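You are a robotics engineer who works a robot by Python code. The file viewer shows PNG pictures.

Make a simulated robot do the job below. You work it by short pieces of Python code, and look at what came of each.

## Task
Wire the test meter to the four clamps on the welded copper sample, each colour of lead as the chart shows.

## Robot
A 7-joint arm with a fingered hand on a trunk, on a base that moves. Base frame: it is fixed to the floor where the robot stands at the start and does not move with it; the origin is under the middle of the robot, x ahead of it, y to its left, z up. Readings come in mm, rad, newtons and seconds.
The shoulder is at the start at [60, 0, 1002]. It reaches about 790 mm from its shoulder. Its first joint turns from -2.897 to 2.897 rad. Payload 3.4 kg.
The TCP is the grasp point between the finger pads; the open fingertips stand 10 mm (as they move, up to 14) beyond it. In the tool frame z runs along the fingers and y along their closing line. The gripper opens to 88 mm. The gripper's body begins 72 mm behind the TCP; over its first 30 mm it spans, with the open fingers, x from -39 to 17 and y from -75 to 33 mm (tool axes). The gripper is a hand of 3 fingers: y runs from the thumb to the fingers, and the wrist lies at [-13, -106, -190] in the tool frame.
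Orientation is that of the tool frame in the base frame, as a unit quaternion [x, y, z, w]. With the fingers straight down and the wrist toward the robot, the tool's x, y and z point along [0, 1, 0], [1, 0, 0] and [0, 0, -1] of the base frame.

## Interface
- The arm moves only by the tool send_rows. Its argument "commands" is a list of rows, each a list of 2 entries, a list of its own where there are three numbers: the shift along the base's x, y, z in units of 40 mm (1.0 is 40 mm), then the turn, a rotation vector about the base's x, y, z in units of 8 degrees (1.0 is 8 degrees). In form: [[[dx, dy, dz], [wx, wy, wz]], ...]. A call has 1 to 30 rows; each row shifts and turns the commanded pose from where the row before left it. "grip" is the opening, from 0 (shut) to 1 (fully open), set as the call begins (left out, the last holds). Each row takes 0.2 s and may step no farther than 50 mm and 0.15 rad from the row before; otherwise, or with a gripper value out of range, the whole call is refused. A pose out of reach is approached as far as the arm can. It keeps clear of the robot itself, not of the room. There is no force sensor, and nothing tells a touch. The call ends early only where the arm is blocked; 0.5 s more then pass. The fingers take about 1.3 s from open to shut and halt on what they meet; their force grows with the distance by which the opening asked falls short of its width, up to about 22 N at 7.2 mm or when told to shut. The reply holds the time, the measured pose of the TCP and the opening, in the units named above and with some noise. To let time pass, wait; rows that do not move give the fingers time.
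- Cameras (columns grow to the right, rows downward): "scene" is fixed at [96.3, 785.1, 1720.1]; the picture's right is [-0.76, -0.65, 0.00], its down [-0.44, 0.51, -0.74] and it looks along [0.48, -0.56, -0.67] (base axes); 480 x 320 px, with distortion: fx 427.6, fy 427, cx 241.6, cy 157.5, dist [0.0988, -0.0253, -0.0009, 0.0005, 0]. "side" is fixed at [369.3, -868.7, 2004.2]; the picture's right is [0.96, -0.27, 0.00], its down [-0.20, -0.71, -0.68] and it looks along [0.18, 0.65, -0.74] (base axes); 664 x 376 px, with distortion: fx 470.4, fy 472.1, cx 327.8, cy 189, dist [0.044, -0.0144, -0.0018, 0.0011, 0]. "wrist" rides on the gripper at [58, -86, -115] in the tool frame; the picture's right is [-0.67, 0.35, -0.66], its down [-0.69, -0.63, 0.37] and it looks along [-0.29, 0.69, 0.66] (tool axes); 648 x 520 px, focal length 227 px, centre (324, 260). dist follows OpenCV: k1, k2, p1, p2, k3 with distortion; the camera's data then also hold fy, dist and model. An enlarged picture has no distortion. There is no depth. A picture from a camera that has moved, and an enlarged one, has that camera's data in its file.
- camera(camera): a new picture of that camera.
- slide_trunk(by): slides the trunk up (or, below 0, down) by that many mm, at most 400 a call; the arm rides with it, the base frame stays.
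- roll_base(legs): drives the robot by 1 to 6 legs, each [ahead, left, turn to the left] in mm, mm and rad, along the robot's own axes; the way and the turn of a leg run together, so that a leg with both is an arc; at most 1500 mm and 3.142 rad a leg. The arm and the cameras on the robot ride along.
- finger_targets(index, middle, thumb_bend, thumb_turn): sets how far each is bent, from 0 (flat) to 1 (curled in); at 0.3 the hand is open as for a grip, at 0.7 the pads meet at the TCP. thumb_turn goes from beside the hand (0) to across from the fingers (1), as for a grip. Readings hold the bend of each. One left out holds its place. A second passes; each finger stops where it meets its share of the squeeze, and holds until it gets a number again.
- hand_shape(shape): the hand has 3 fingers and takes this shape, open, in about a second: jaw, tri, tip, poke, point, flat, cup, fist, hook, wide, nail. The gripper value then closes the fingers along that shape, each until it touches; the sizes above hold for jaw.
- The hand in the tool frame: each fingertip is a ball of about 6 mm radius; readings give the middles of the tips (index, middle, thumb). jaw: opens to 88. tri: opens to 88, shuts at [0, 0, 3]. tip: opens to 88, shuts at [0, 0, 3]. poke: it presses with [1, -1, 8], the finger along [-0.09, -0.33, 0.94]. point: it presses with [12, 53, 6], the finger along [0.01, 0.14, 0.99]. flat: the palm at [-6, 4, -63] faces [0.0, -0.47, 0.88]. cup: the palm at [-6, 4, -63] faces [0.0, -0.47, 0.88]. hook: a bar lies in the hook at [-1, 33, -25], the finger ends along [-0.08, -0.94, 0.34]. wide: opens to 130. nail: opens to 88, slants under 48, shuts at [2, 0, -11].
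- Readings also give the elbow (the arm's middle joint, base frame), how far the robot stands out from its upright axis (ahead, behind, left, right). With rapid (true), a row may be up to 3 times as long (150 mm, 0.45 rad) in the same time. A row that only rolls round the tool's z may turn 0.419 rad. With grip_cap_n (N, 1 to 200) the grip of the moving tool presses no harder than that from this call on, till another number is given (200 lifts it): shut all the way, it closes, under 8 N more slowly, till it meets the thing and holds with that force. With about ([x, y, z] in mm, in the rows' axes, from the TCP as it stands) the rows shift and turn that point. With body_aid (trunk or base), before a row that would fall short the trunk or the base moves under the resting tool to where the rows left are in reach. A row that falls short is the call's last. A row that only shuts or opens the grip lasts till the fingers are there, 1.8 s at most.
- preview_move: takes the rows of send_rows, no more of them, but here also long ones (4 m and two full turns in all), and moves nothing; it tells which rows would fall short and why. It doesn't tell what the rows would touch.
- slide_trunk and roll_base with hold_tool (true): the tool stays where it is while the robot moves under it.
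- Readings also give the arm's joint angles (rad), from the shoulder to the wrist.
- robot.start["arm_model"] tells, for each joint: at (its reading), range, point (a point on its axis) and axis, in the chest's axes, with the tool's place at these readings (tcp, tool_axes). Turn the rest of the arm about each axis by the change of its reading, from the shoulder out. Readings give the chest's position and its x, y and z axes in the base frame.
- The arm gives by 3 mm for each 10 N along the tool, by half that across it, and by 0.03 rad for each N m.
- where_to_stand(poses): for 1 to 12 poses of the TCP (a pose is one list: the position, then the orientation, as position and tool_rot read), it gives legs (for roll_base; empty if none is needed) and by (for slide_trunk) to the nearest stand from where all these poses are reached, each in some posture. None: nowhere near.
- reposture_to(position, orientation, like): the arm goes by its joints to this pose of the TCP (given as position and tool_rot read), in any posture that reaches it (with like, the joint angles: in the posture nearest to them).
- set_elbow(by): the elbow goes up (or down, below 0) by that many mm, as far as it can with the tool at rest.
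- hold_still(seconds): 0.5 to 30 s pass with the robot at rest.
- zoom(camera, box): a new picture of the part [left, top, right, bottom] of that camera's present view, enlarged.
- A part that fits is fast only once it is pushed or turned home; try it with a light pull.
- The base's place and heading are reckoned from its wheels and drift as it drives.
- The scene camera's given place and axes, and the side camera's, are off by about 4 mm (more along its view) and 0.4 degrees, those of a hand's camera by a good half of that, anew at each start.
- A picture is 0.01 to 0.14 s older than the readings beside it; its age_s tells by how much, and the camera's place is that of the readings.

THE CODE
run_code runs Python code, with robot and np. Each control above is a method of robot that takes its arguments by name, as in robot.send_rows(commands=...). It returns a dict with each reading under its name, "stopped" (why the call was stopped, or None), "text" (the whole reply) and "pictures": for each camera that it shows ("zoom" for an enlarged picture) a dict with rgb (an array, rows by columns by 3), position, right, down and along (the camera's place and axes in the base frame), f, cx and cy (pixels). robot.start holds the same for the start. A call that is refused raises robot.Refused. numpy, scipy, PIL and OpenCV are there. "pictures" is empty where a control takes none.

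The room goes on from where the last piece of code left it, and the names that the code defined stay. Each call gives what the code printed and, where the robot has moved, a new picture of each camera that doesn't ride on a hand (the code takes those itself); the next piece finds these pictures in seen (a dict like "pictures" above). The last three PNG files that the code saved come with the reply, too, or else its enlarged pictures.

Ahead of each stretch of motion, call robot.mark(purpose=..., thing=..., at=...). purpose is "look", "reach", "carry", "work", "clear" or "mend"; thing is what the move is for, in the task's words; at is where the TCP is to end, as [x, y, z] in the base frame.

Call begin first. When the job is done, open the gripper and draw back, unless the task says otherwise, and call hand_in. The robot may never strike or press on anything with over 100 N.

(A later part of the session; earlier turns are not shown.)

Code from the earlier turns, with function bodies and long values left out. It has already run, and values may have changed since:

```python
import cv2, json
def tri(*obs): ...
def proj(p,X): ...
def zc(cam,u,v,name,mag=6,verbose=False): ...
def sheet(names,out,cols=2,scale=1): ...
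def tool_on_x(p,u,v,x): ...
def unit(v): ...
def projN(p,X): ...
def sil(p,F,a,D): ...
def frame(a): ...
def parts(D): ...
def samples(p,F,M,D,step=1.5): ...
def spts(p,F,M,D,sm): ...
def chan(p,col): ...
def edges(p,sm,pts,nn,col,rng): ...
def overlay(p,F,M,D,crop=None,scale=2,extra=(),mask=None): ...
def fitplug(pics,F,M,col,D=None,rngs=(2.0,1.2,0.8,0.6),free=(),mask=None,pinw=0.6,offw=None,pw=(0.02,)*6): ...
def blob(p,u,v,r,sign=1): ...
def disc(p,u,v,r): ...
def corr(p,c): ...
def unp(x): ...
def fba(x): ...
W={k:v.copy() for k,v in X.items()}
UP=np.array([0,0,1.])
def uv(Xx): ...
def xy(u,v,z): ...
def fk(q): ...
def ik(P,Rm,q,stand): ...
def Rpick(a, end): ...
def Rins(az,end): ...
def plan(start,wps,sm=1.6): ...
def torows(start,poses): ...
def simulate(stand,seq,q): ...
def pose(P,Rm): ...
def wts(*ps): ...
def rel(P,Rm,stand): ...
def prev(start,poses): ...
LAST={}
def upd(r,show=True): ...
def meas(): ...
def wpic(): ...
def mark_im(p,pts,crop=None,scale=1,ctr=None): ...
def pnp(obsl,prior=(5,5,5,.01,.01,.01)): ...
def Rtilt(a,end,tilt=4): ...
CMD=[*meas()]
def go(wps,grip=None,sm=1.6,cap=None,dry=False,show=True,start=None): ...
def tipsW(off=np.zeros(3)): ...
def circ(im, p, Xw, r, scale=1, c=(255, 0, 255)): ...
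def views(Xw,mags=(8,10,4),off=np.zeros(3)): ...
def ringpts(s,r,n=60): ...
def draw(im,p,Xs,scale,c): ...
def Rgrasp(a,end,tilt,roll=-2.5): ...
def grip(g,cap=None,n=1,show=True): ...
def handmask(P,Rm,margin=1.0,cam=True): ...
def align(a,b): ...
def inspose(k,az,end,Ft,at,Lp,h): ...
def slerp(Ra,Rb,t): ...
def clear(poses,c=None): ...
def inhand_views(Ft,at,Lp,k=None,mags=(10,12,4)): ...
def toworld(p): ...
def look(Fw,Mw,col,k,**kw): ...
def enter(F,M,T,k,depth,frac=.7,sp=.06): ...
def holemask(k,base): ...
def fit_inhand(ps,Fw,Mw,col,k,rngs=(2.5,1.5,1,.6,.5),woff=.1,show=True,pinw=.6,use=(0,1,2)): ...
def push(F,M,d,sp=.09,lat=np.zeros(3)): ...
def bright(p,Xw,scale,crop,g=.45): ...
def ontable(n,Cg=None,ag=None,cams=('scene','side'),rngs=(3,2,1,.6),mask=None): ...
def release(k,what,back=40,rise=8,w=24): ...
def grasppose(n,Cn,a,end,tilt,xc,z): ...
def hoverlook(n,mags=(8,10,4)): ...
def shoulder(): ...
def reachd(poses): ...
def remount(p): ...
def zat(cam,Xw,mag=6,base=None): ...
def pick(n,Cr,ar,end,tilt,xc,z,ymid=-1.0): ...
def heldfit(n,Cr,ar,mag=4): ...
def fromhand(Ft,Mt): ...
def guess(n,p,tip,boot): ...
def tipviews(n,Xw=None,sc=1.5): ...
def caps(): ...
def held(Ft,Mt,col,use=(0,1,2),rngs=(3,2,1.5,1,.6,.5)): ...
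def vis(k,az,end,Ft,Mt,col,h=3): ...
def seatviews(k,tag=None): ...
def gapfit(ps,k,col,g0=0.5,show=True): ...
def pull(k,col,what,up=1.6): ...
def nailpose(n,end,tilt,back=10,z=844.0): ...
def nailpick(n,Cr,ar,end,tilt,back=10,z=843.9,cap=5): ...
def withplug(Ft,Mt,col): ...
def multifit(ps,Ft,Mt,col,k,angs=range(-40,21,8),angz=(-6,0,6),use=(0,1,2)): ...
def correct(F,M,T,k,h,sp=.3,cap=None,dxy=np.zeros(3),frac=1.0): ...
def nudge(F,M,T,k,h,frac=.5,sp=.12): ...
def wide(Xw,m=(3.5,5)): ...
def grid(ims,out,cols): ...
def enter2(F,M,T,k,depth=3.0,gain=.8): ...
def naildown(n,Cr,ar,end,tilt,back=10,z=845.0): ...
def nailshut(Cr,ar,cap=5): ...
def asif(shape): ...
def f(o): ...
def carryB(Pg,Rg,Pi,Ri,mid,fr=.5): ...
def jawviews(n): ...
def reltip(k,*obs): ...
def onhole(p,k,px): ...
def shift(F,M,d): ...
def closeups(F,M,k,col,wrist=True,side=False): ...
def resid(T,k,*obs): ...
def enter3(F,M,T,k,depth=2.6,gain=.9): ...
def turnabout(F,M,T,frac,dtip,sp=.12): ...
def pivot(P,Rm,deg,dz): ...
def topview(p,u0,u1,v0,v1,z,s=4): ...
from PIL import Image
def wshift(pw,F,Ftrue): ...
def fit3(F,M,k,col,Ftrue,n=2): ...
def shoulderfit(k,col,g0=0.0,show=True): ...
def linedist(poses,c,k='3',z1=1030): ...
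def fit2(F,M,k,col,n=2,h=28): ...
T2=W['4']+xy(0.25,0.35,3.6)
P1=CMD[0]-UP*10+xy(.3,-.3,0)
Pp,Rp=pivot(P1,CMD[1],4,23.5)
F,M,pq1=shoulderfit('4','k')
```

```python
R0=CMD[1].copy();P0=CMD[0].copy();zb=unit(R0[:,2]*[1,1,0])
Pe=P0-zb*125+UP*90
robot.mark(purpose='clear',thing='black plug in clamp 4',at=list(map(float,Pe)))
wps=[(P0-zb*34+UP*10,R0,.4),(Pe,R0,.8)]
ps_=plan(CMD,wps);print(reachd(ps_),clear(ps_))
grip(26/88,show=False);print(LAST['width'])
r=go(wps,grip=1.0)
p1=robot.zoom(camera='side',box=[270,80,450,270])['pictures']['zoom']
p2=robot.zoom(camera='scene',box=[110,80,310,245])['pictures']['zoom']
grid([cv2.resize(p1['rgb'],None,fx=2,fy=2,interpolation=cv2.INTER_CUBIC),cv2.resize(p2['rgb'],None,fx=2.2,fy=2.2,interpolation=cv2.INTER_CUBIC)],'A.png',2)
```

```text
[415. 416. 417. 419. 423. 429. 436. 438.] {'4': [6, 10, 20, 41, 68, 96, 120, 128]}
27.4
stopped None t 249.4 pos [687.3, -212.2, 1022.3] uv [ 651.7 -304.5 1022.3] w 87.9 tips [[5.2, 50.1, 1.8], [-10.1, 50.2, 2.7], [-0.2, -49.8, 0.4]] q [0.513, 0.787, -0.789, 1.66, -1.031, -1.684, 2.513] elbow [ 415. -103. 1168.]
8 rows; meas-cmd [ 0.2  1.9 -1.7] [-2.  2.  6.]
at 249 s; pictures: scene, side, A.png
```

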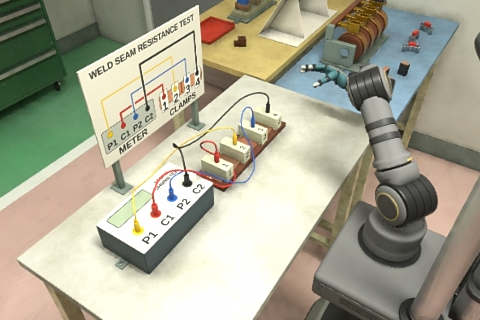

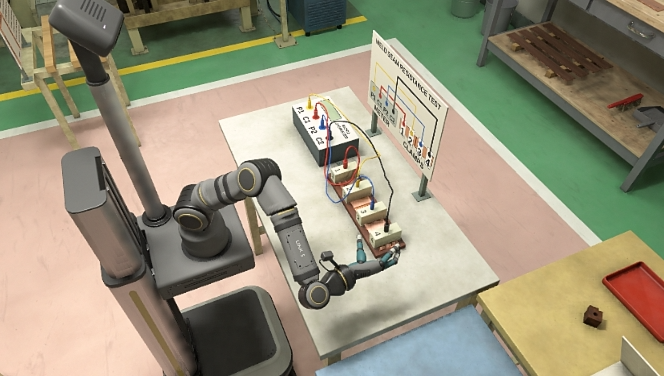

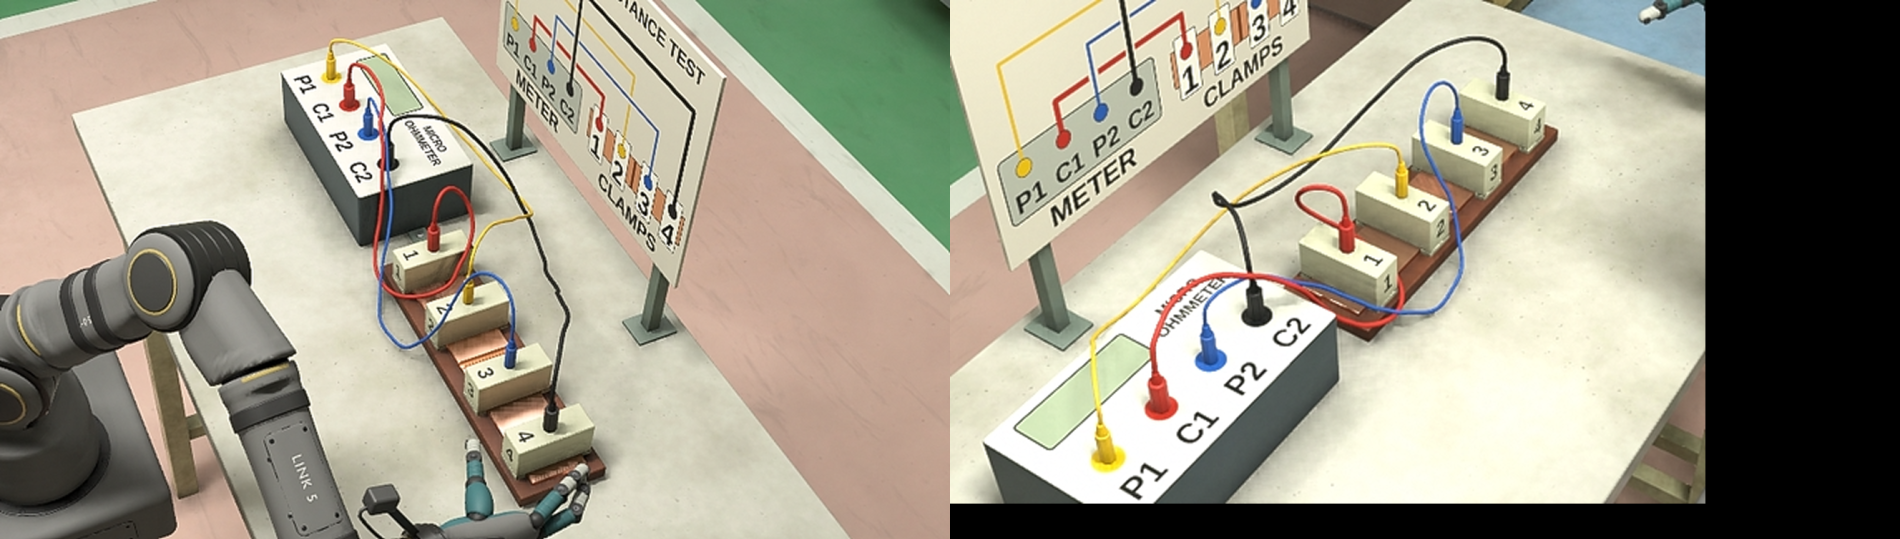

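```python
rows=[]
for k,col in [('P1','y'),('C1','r'),('P2','b'),('C2','k'),('1','r'),('2','y'),('3','b'),('4','k')]:
    ps=seatviews(k);ims=gapfit(ps,k,col,g0=0.0)
    rows+= [im[:440,:440] for im in ims]
grid(rows[0::2][:4]+rows[1::2][:4],'A.png',4)
grid(rows[0::2][4:]+rows[1::2][4:],'B.png',4)
p=robot.zoom(camera='scene',box=[70,25,215,180])['pictures']['zoom']
Image.fromarray(cv2.resize(p['rgb'],None,fx=2,fy=2,interpolation=cv2.INTER_CUBIC)).save('C.png')
```

```text
P1 shoulder [ 0.15  0.02 -0.44] lean [-0.2  0.4] rms 0.06
C1 shoulder [ 0.01 -0.15  0.18] lean [-0.1  1.1] rms 0.07
P2 shoulder [-0.07 -0.03 -0.58] lean [-0.1  0.3] rms 0.07
C2 shoulder [ 0.11 -0.12 -0.84] lean [-0.6  0.4] rms 0.04
1 shoulder [ 0.3   0.29 -0.22] lean [ 0.7 -0.7] rms 0.08
2 shoulder [ 0.03 -0.1  -0.34] lean [ 0.2 -0.7] rms 0.09
3 shoulder [ 0.11 -0.2  -0.59] lean [-0.2  0. ] rms 0.07
4 shoulder [-0.26  0.22 -0.68] lean [ 0.3 -0.7] rms 0.09
at 249 s; pictures: A.png, B.png, C.png
```

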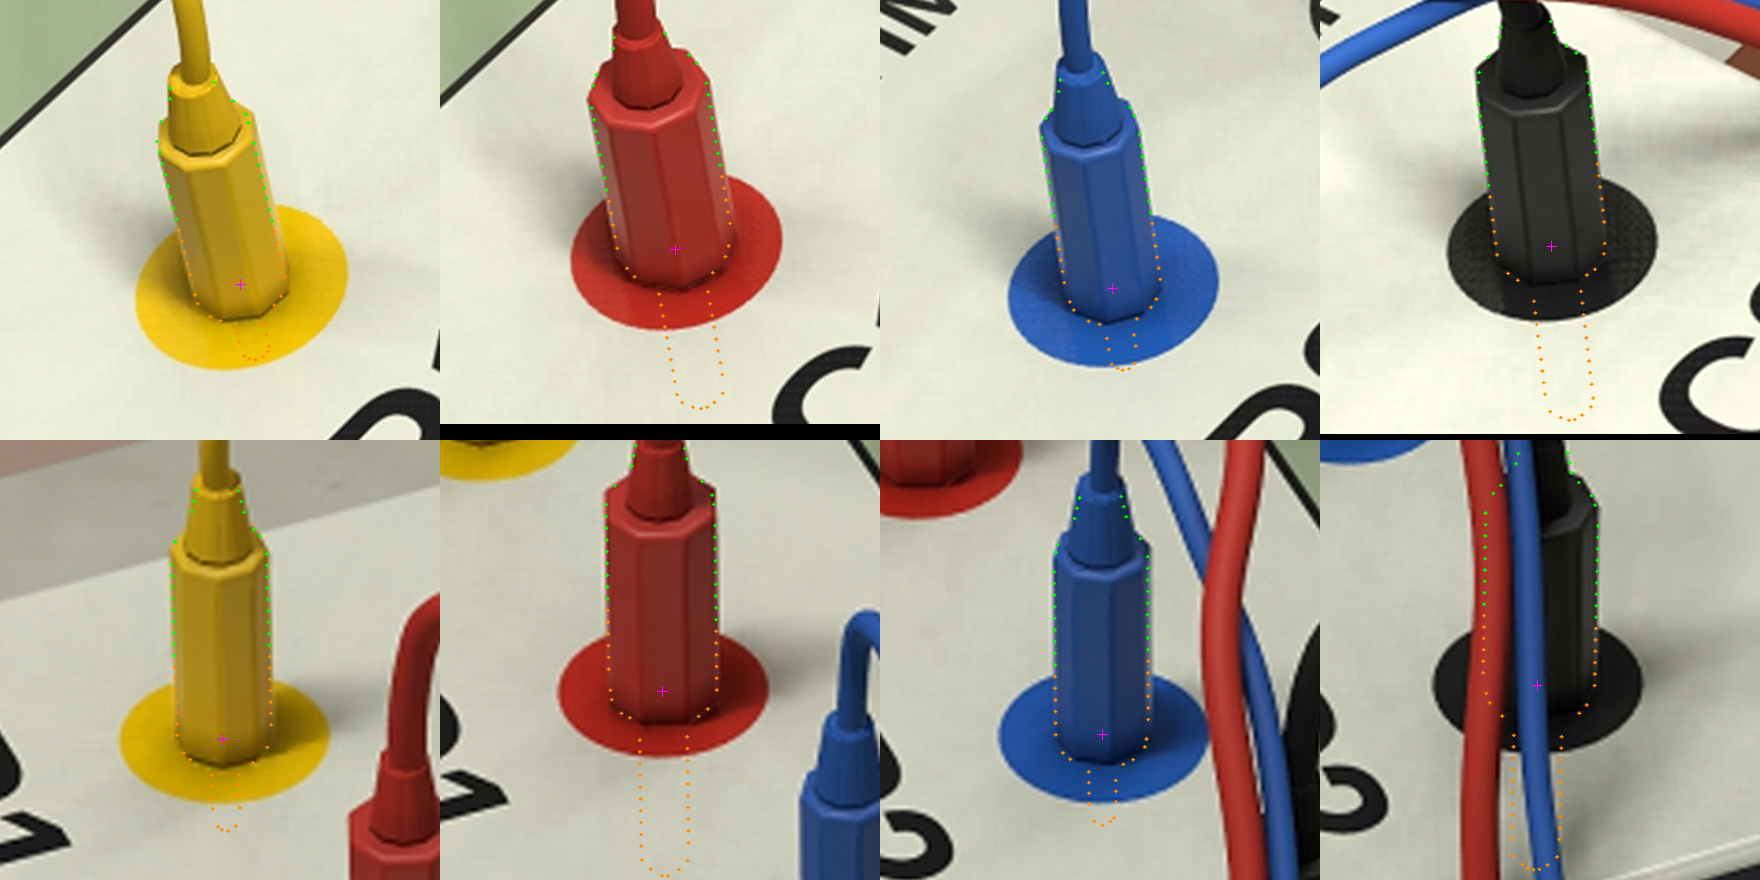

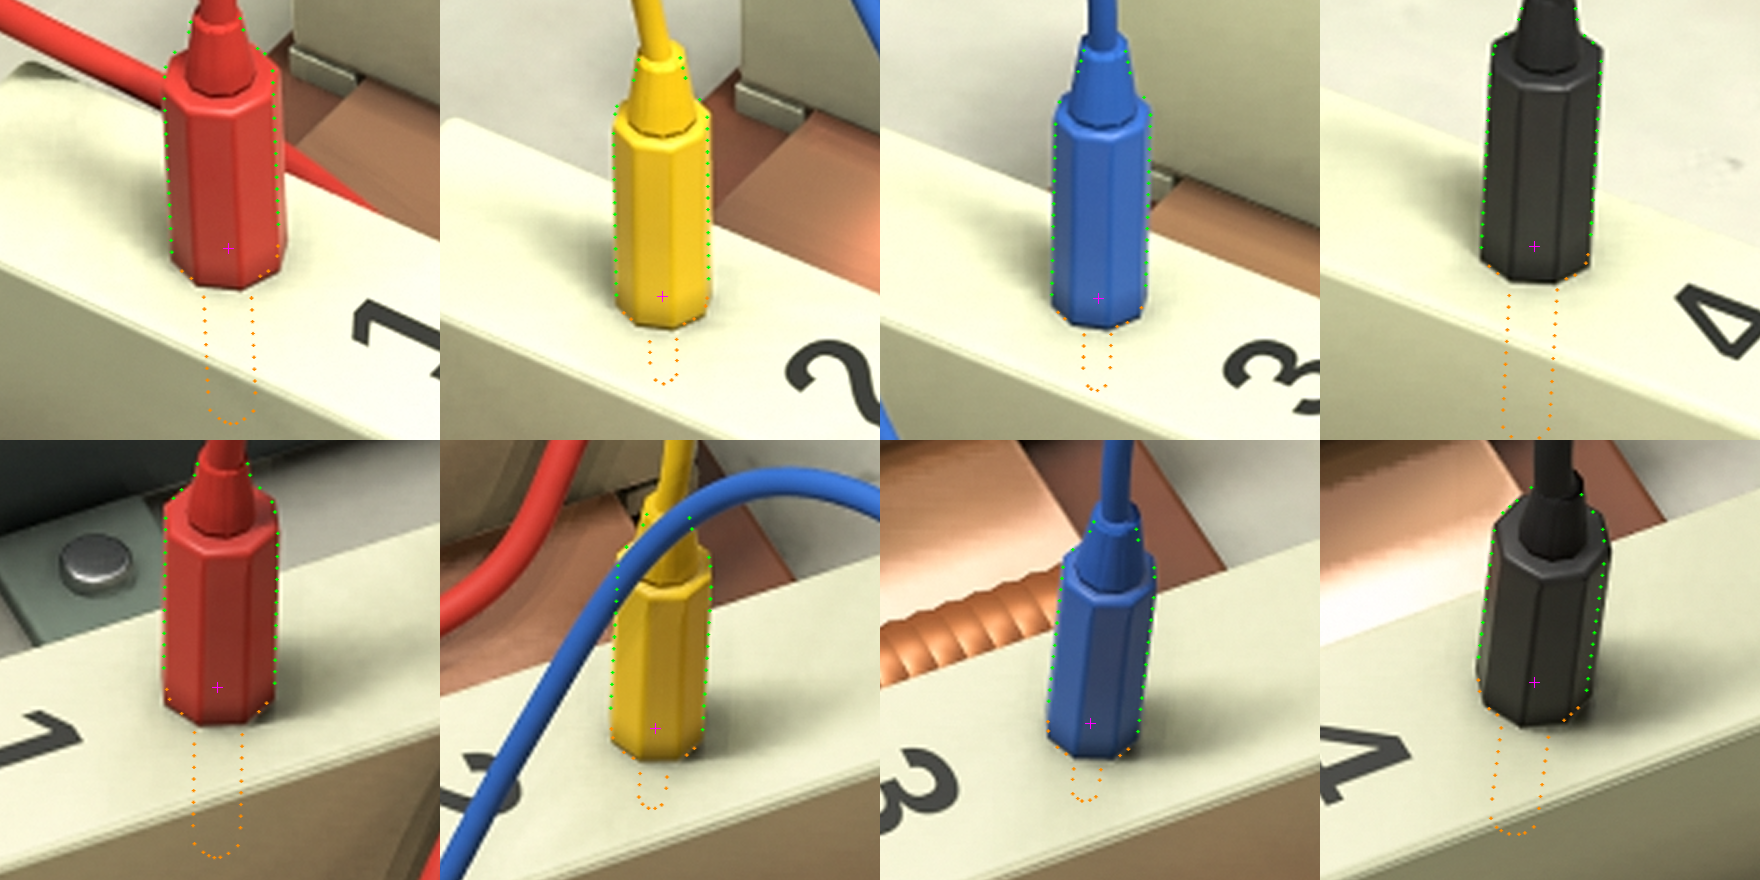

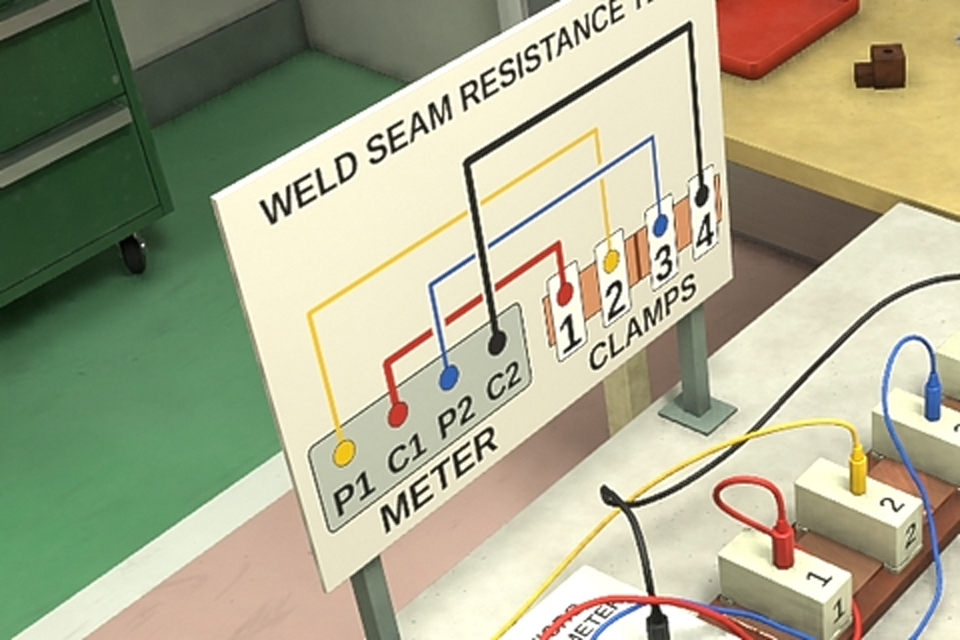

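```python
ims=[]
for k,col in [('C1','r'),('C2','k'),('1','r'),('4','k')]:
    F,M,pq=shoulderfit(k,col,show=False)
for cam,mag in (('scene',16),('side',30)):
    for k in ('C1','C2','P2'):
        p=zat(cam,W[k]+UP*2,mag);ppm=p['f']/((W[k]-p['position'])@p['along']);s=19/ppm
        im=cv2.resize(p['rgb'],None,fx=s,fy=s,interpolation=cv2.INTER_CUBIC)
        im=np.clip((im/255.)**.7*265,0,255).astype(np.uint8)
        for rad in (6.5 if k[0]=='C' else 5.5,13):
            for a in np.linspace(0,2*np.pi,48,endpoint=False):
                q=(projN(p,W[k]+rad*np.array([np.cos(a),np.sin(a),0]))[0]+.5)*s-.5;cv2.circle(im,tuple(np.round(q).astype(int)),1,(0,255,0),-1)
        c=(projN(p,W[k]+UP*2)[0]*s).astype(int);im=np.pad(im,((300,300),(300,300),(0,0)));ims.append(im[c[1]+60:c[1]+560,c[0]:c[0]+600])
grid(ims,'A.png',3)
```

```text
C1 shoulder [-0.06 -0.13  0.36] lean [-0.1  1.1] rms 0.07
C2 shoulder [ 0.11 -0.08 -0.35] lean [-0.4  0.2] rms 0.05
1 shoulder [ 0.25  0.34 -0.53] lean [ 0.7 -1.5] rms 0.08
4 shoulder [-0.07 -0.05 -0.77] lean [-0.1 -0.2] rms 0.09
at 249 s; pictures: A.png
```

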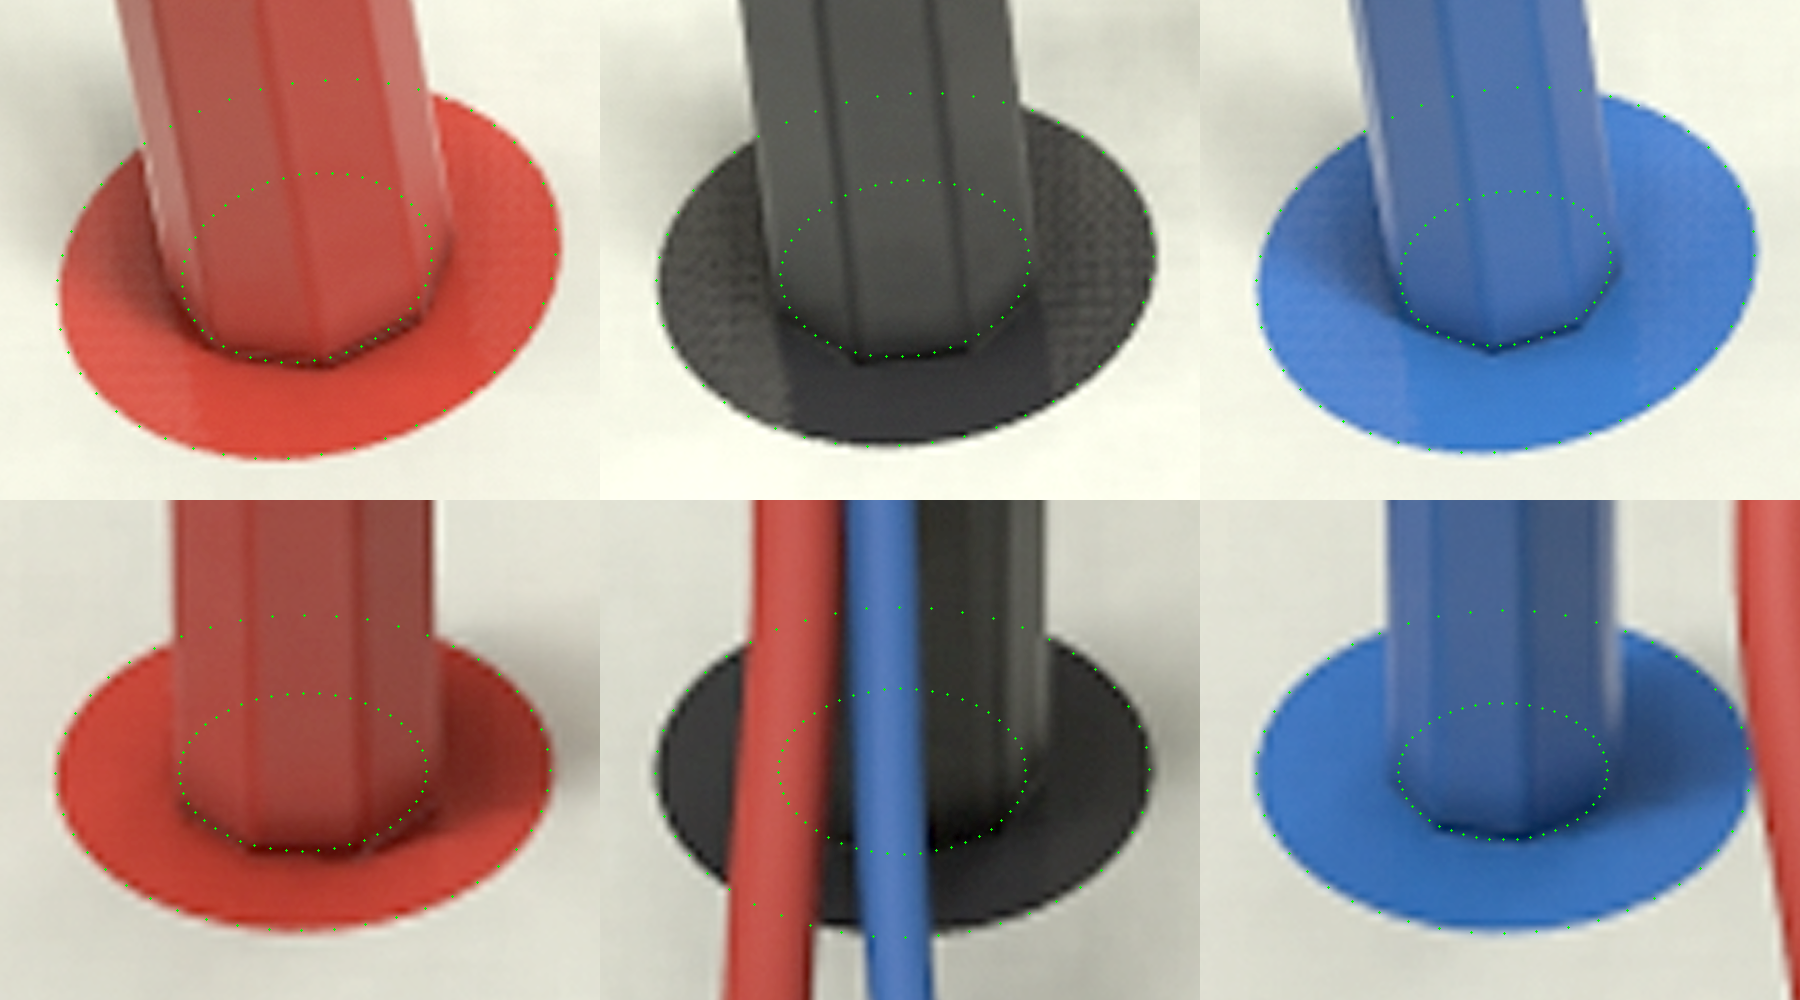

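Request:
hand_in()

```text
Handed in.
```

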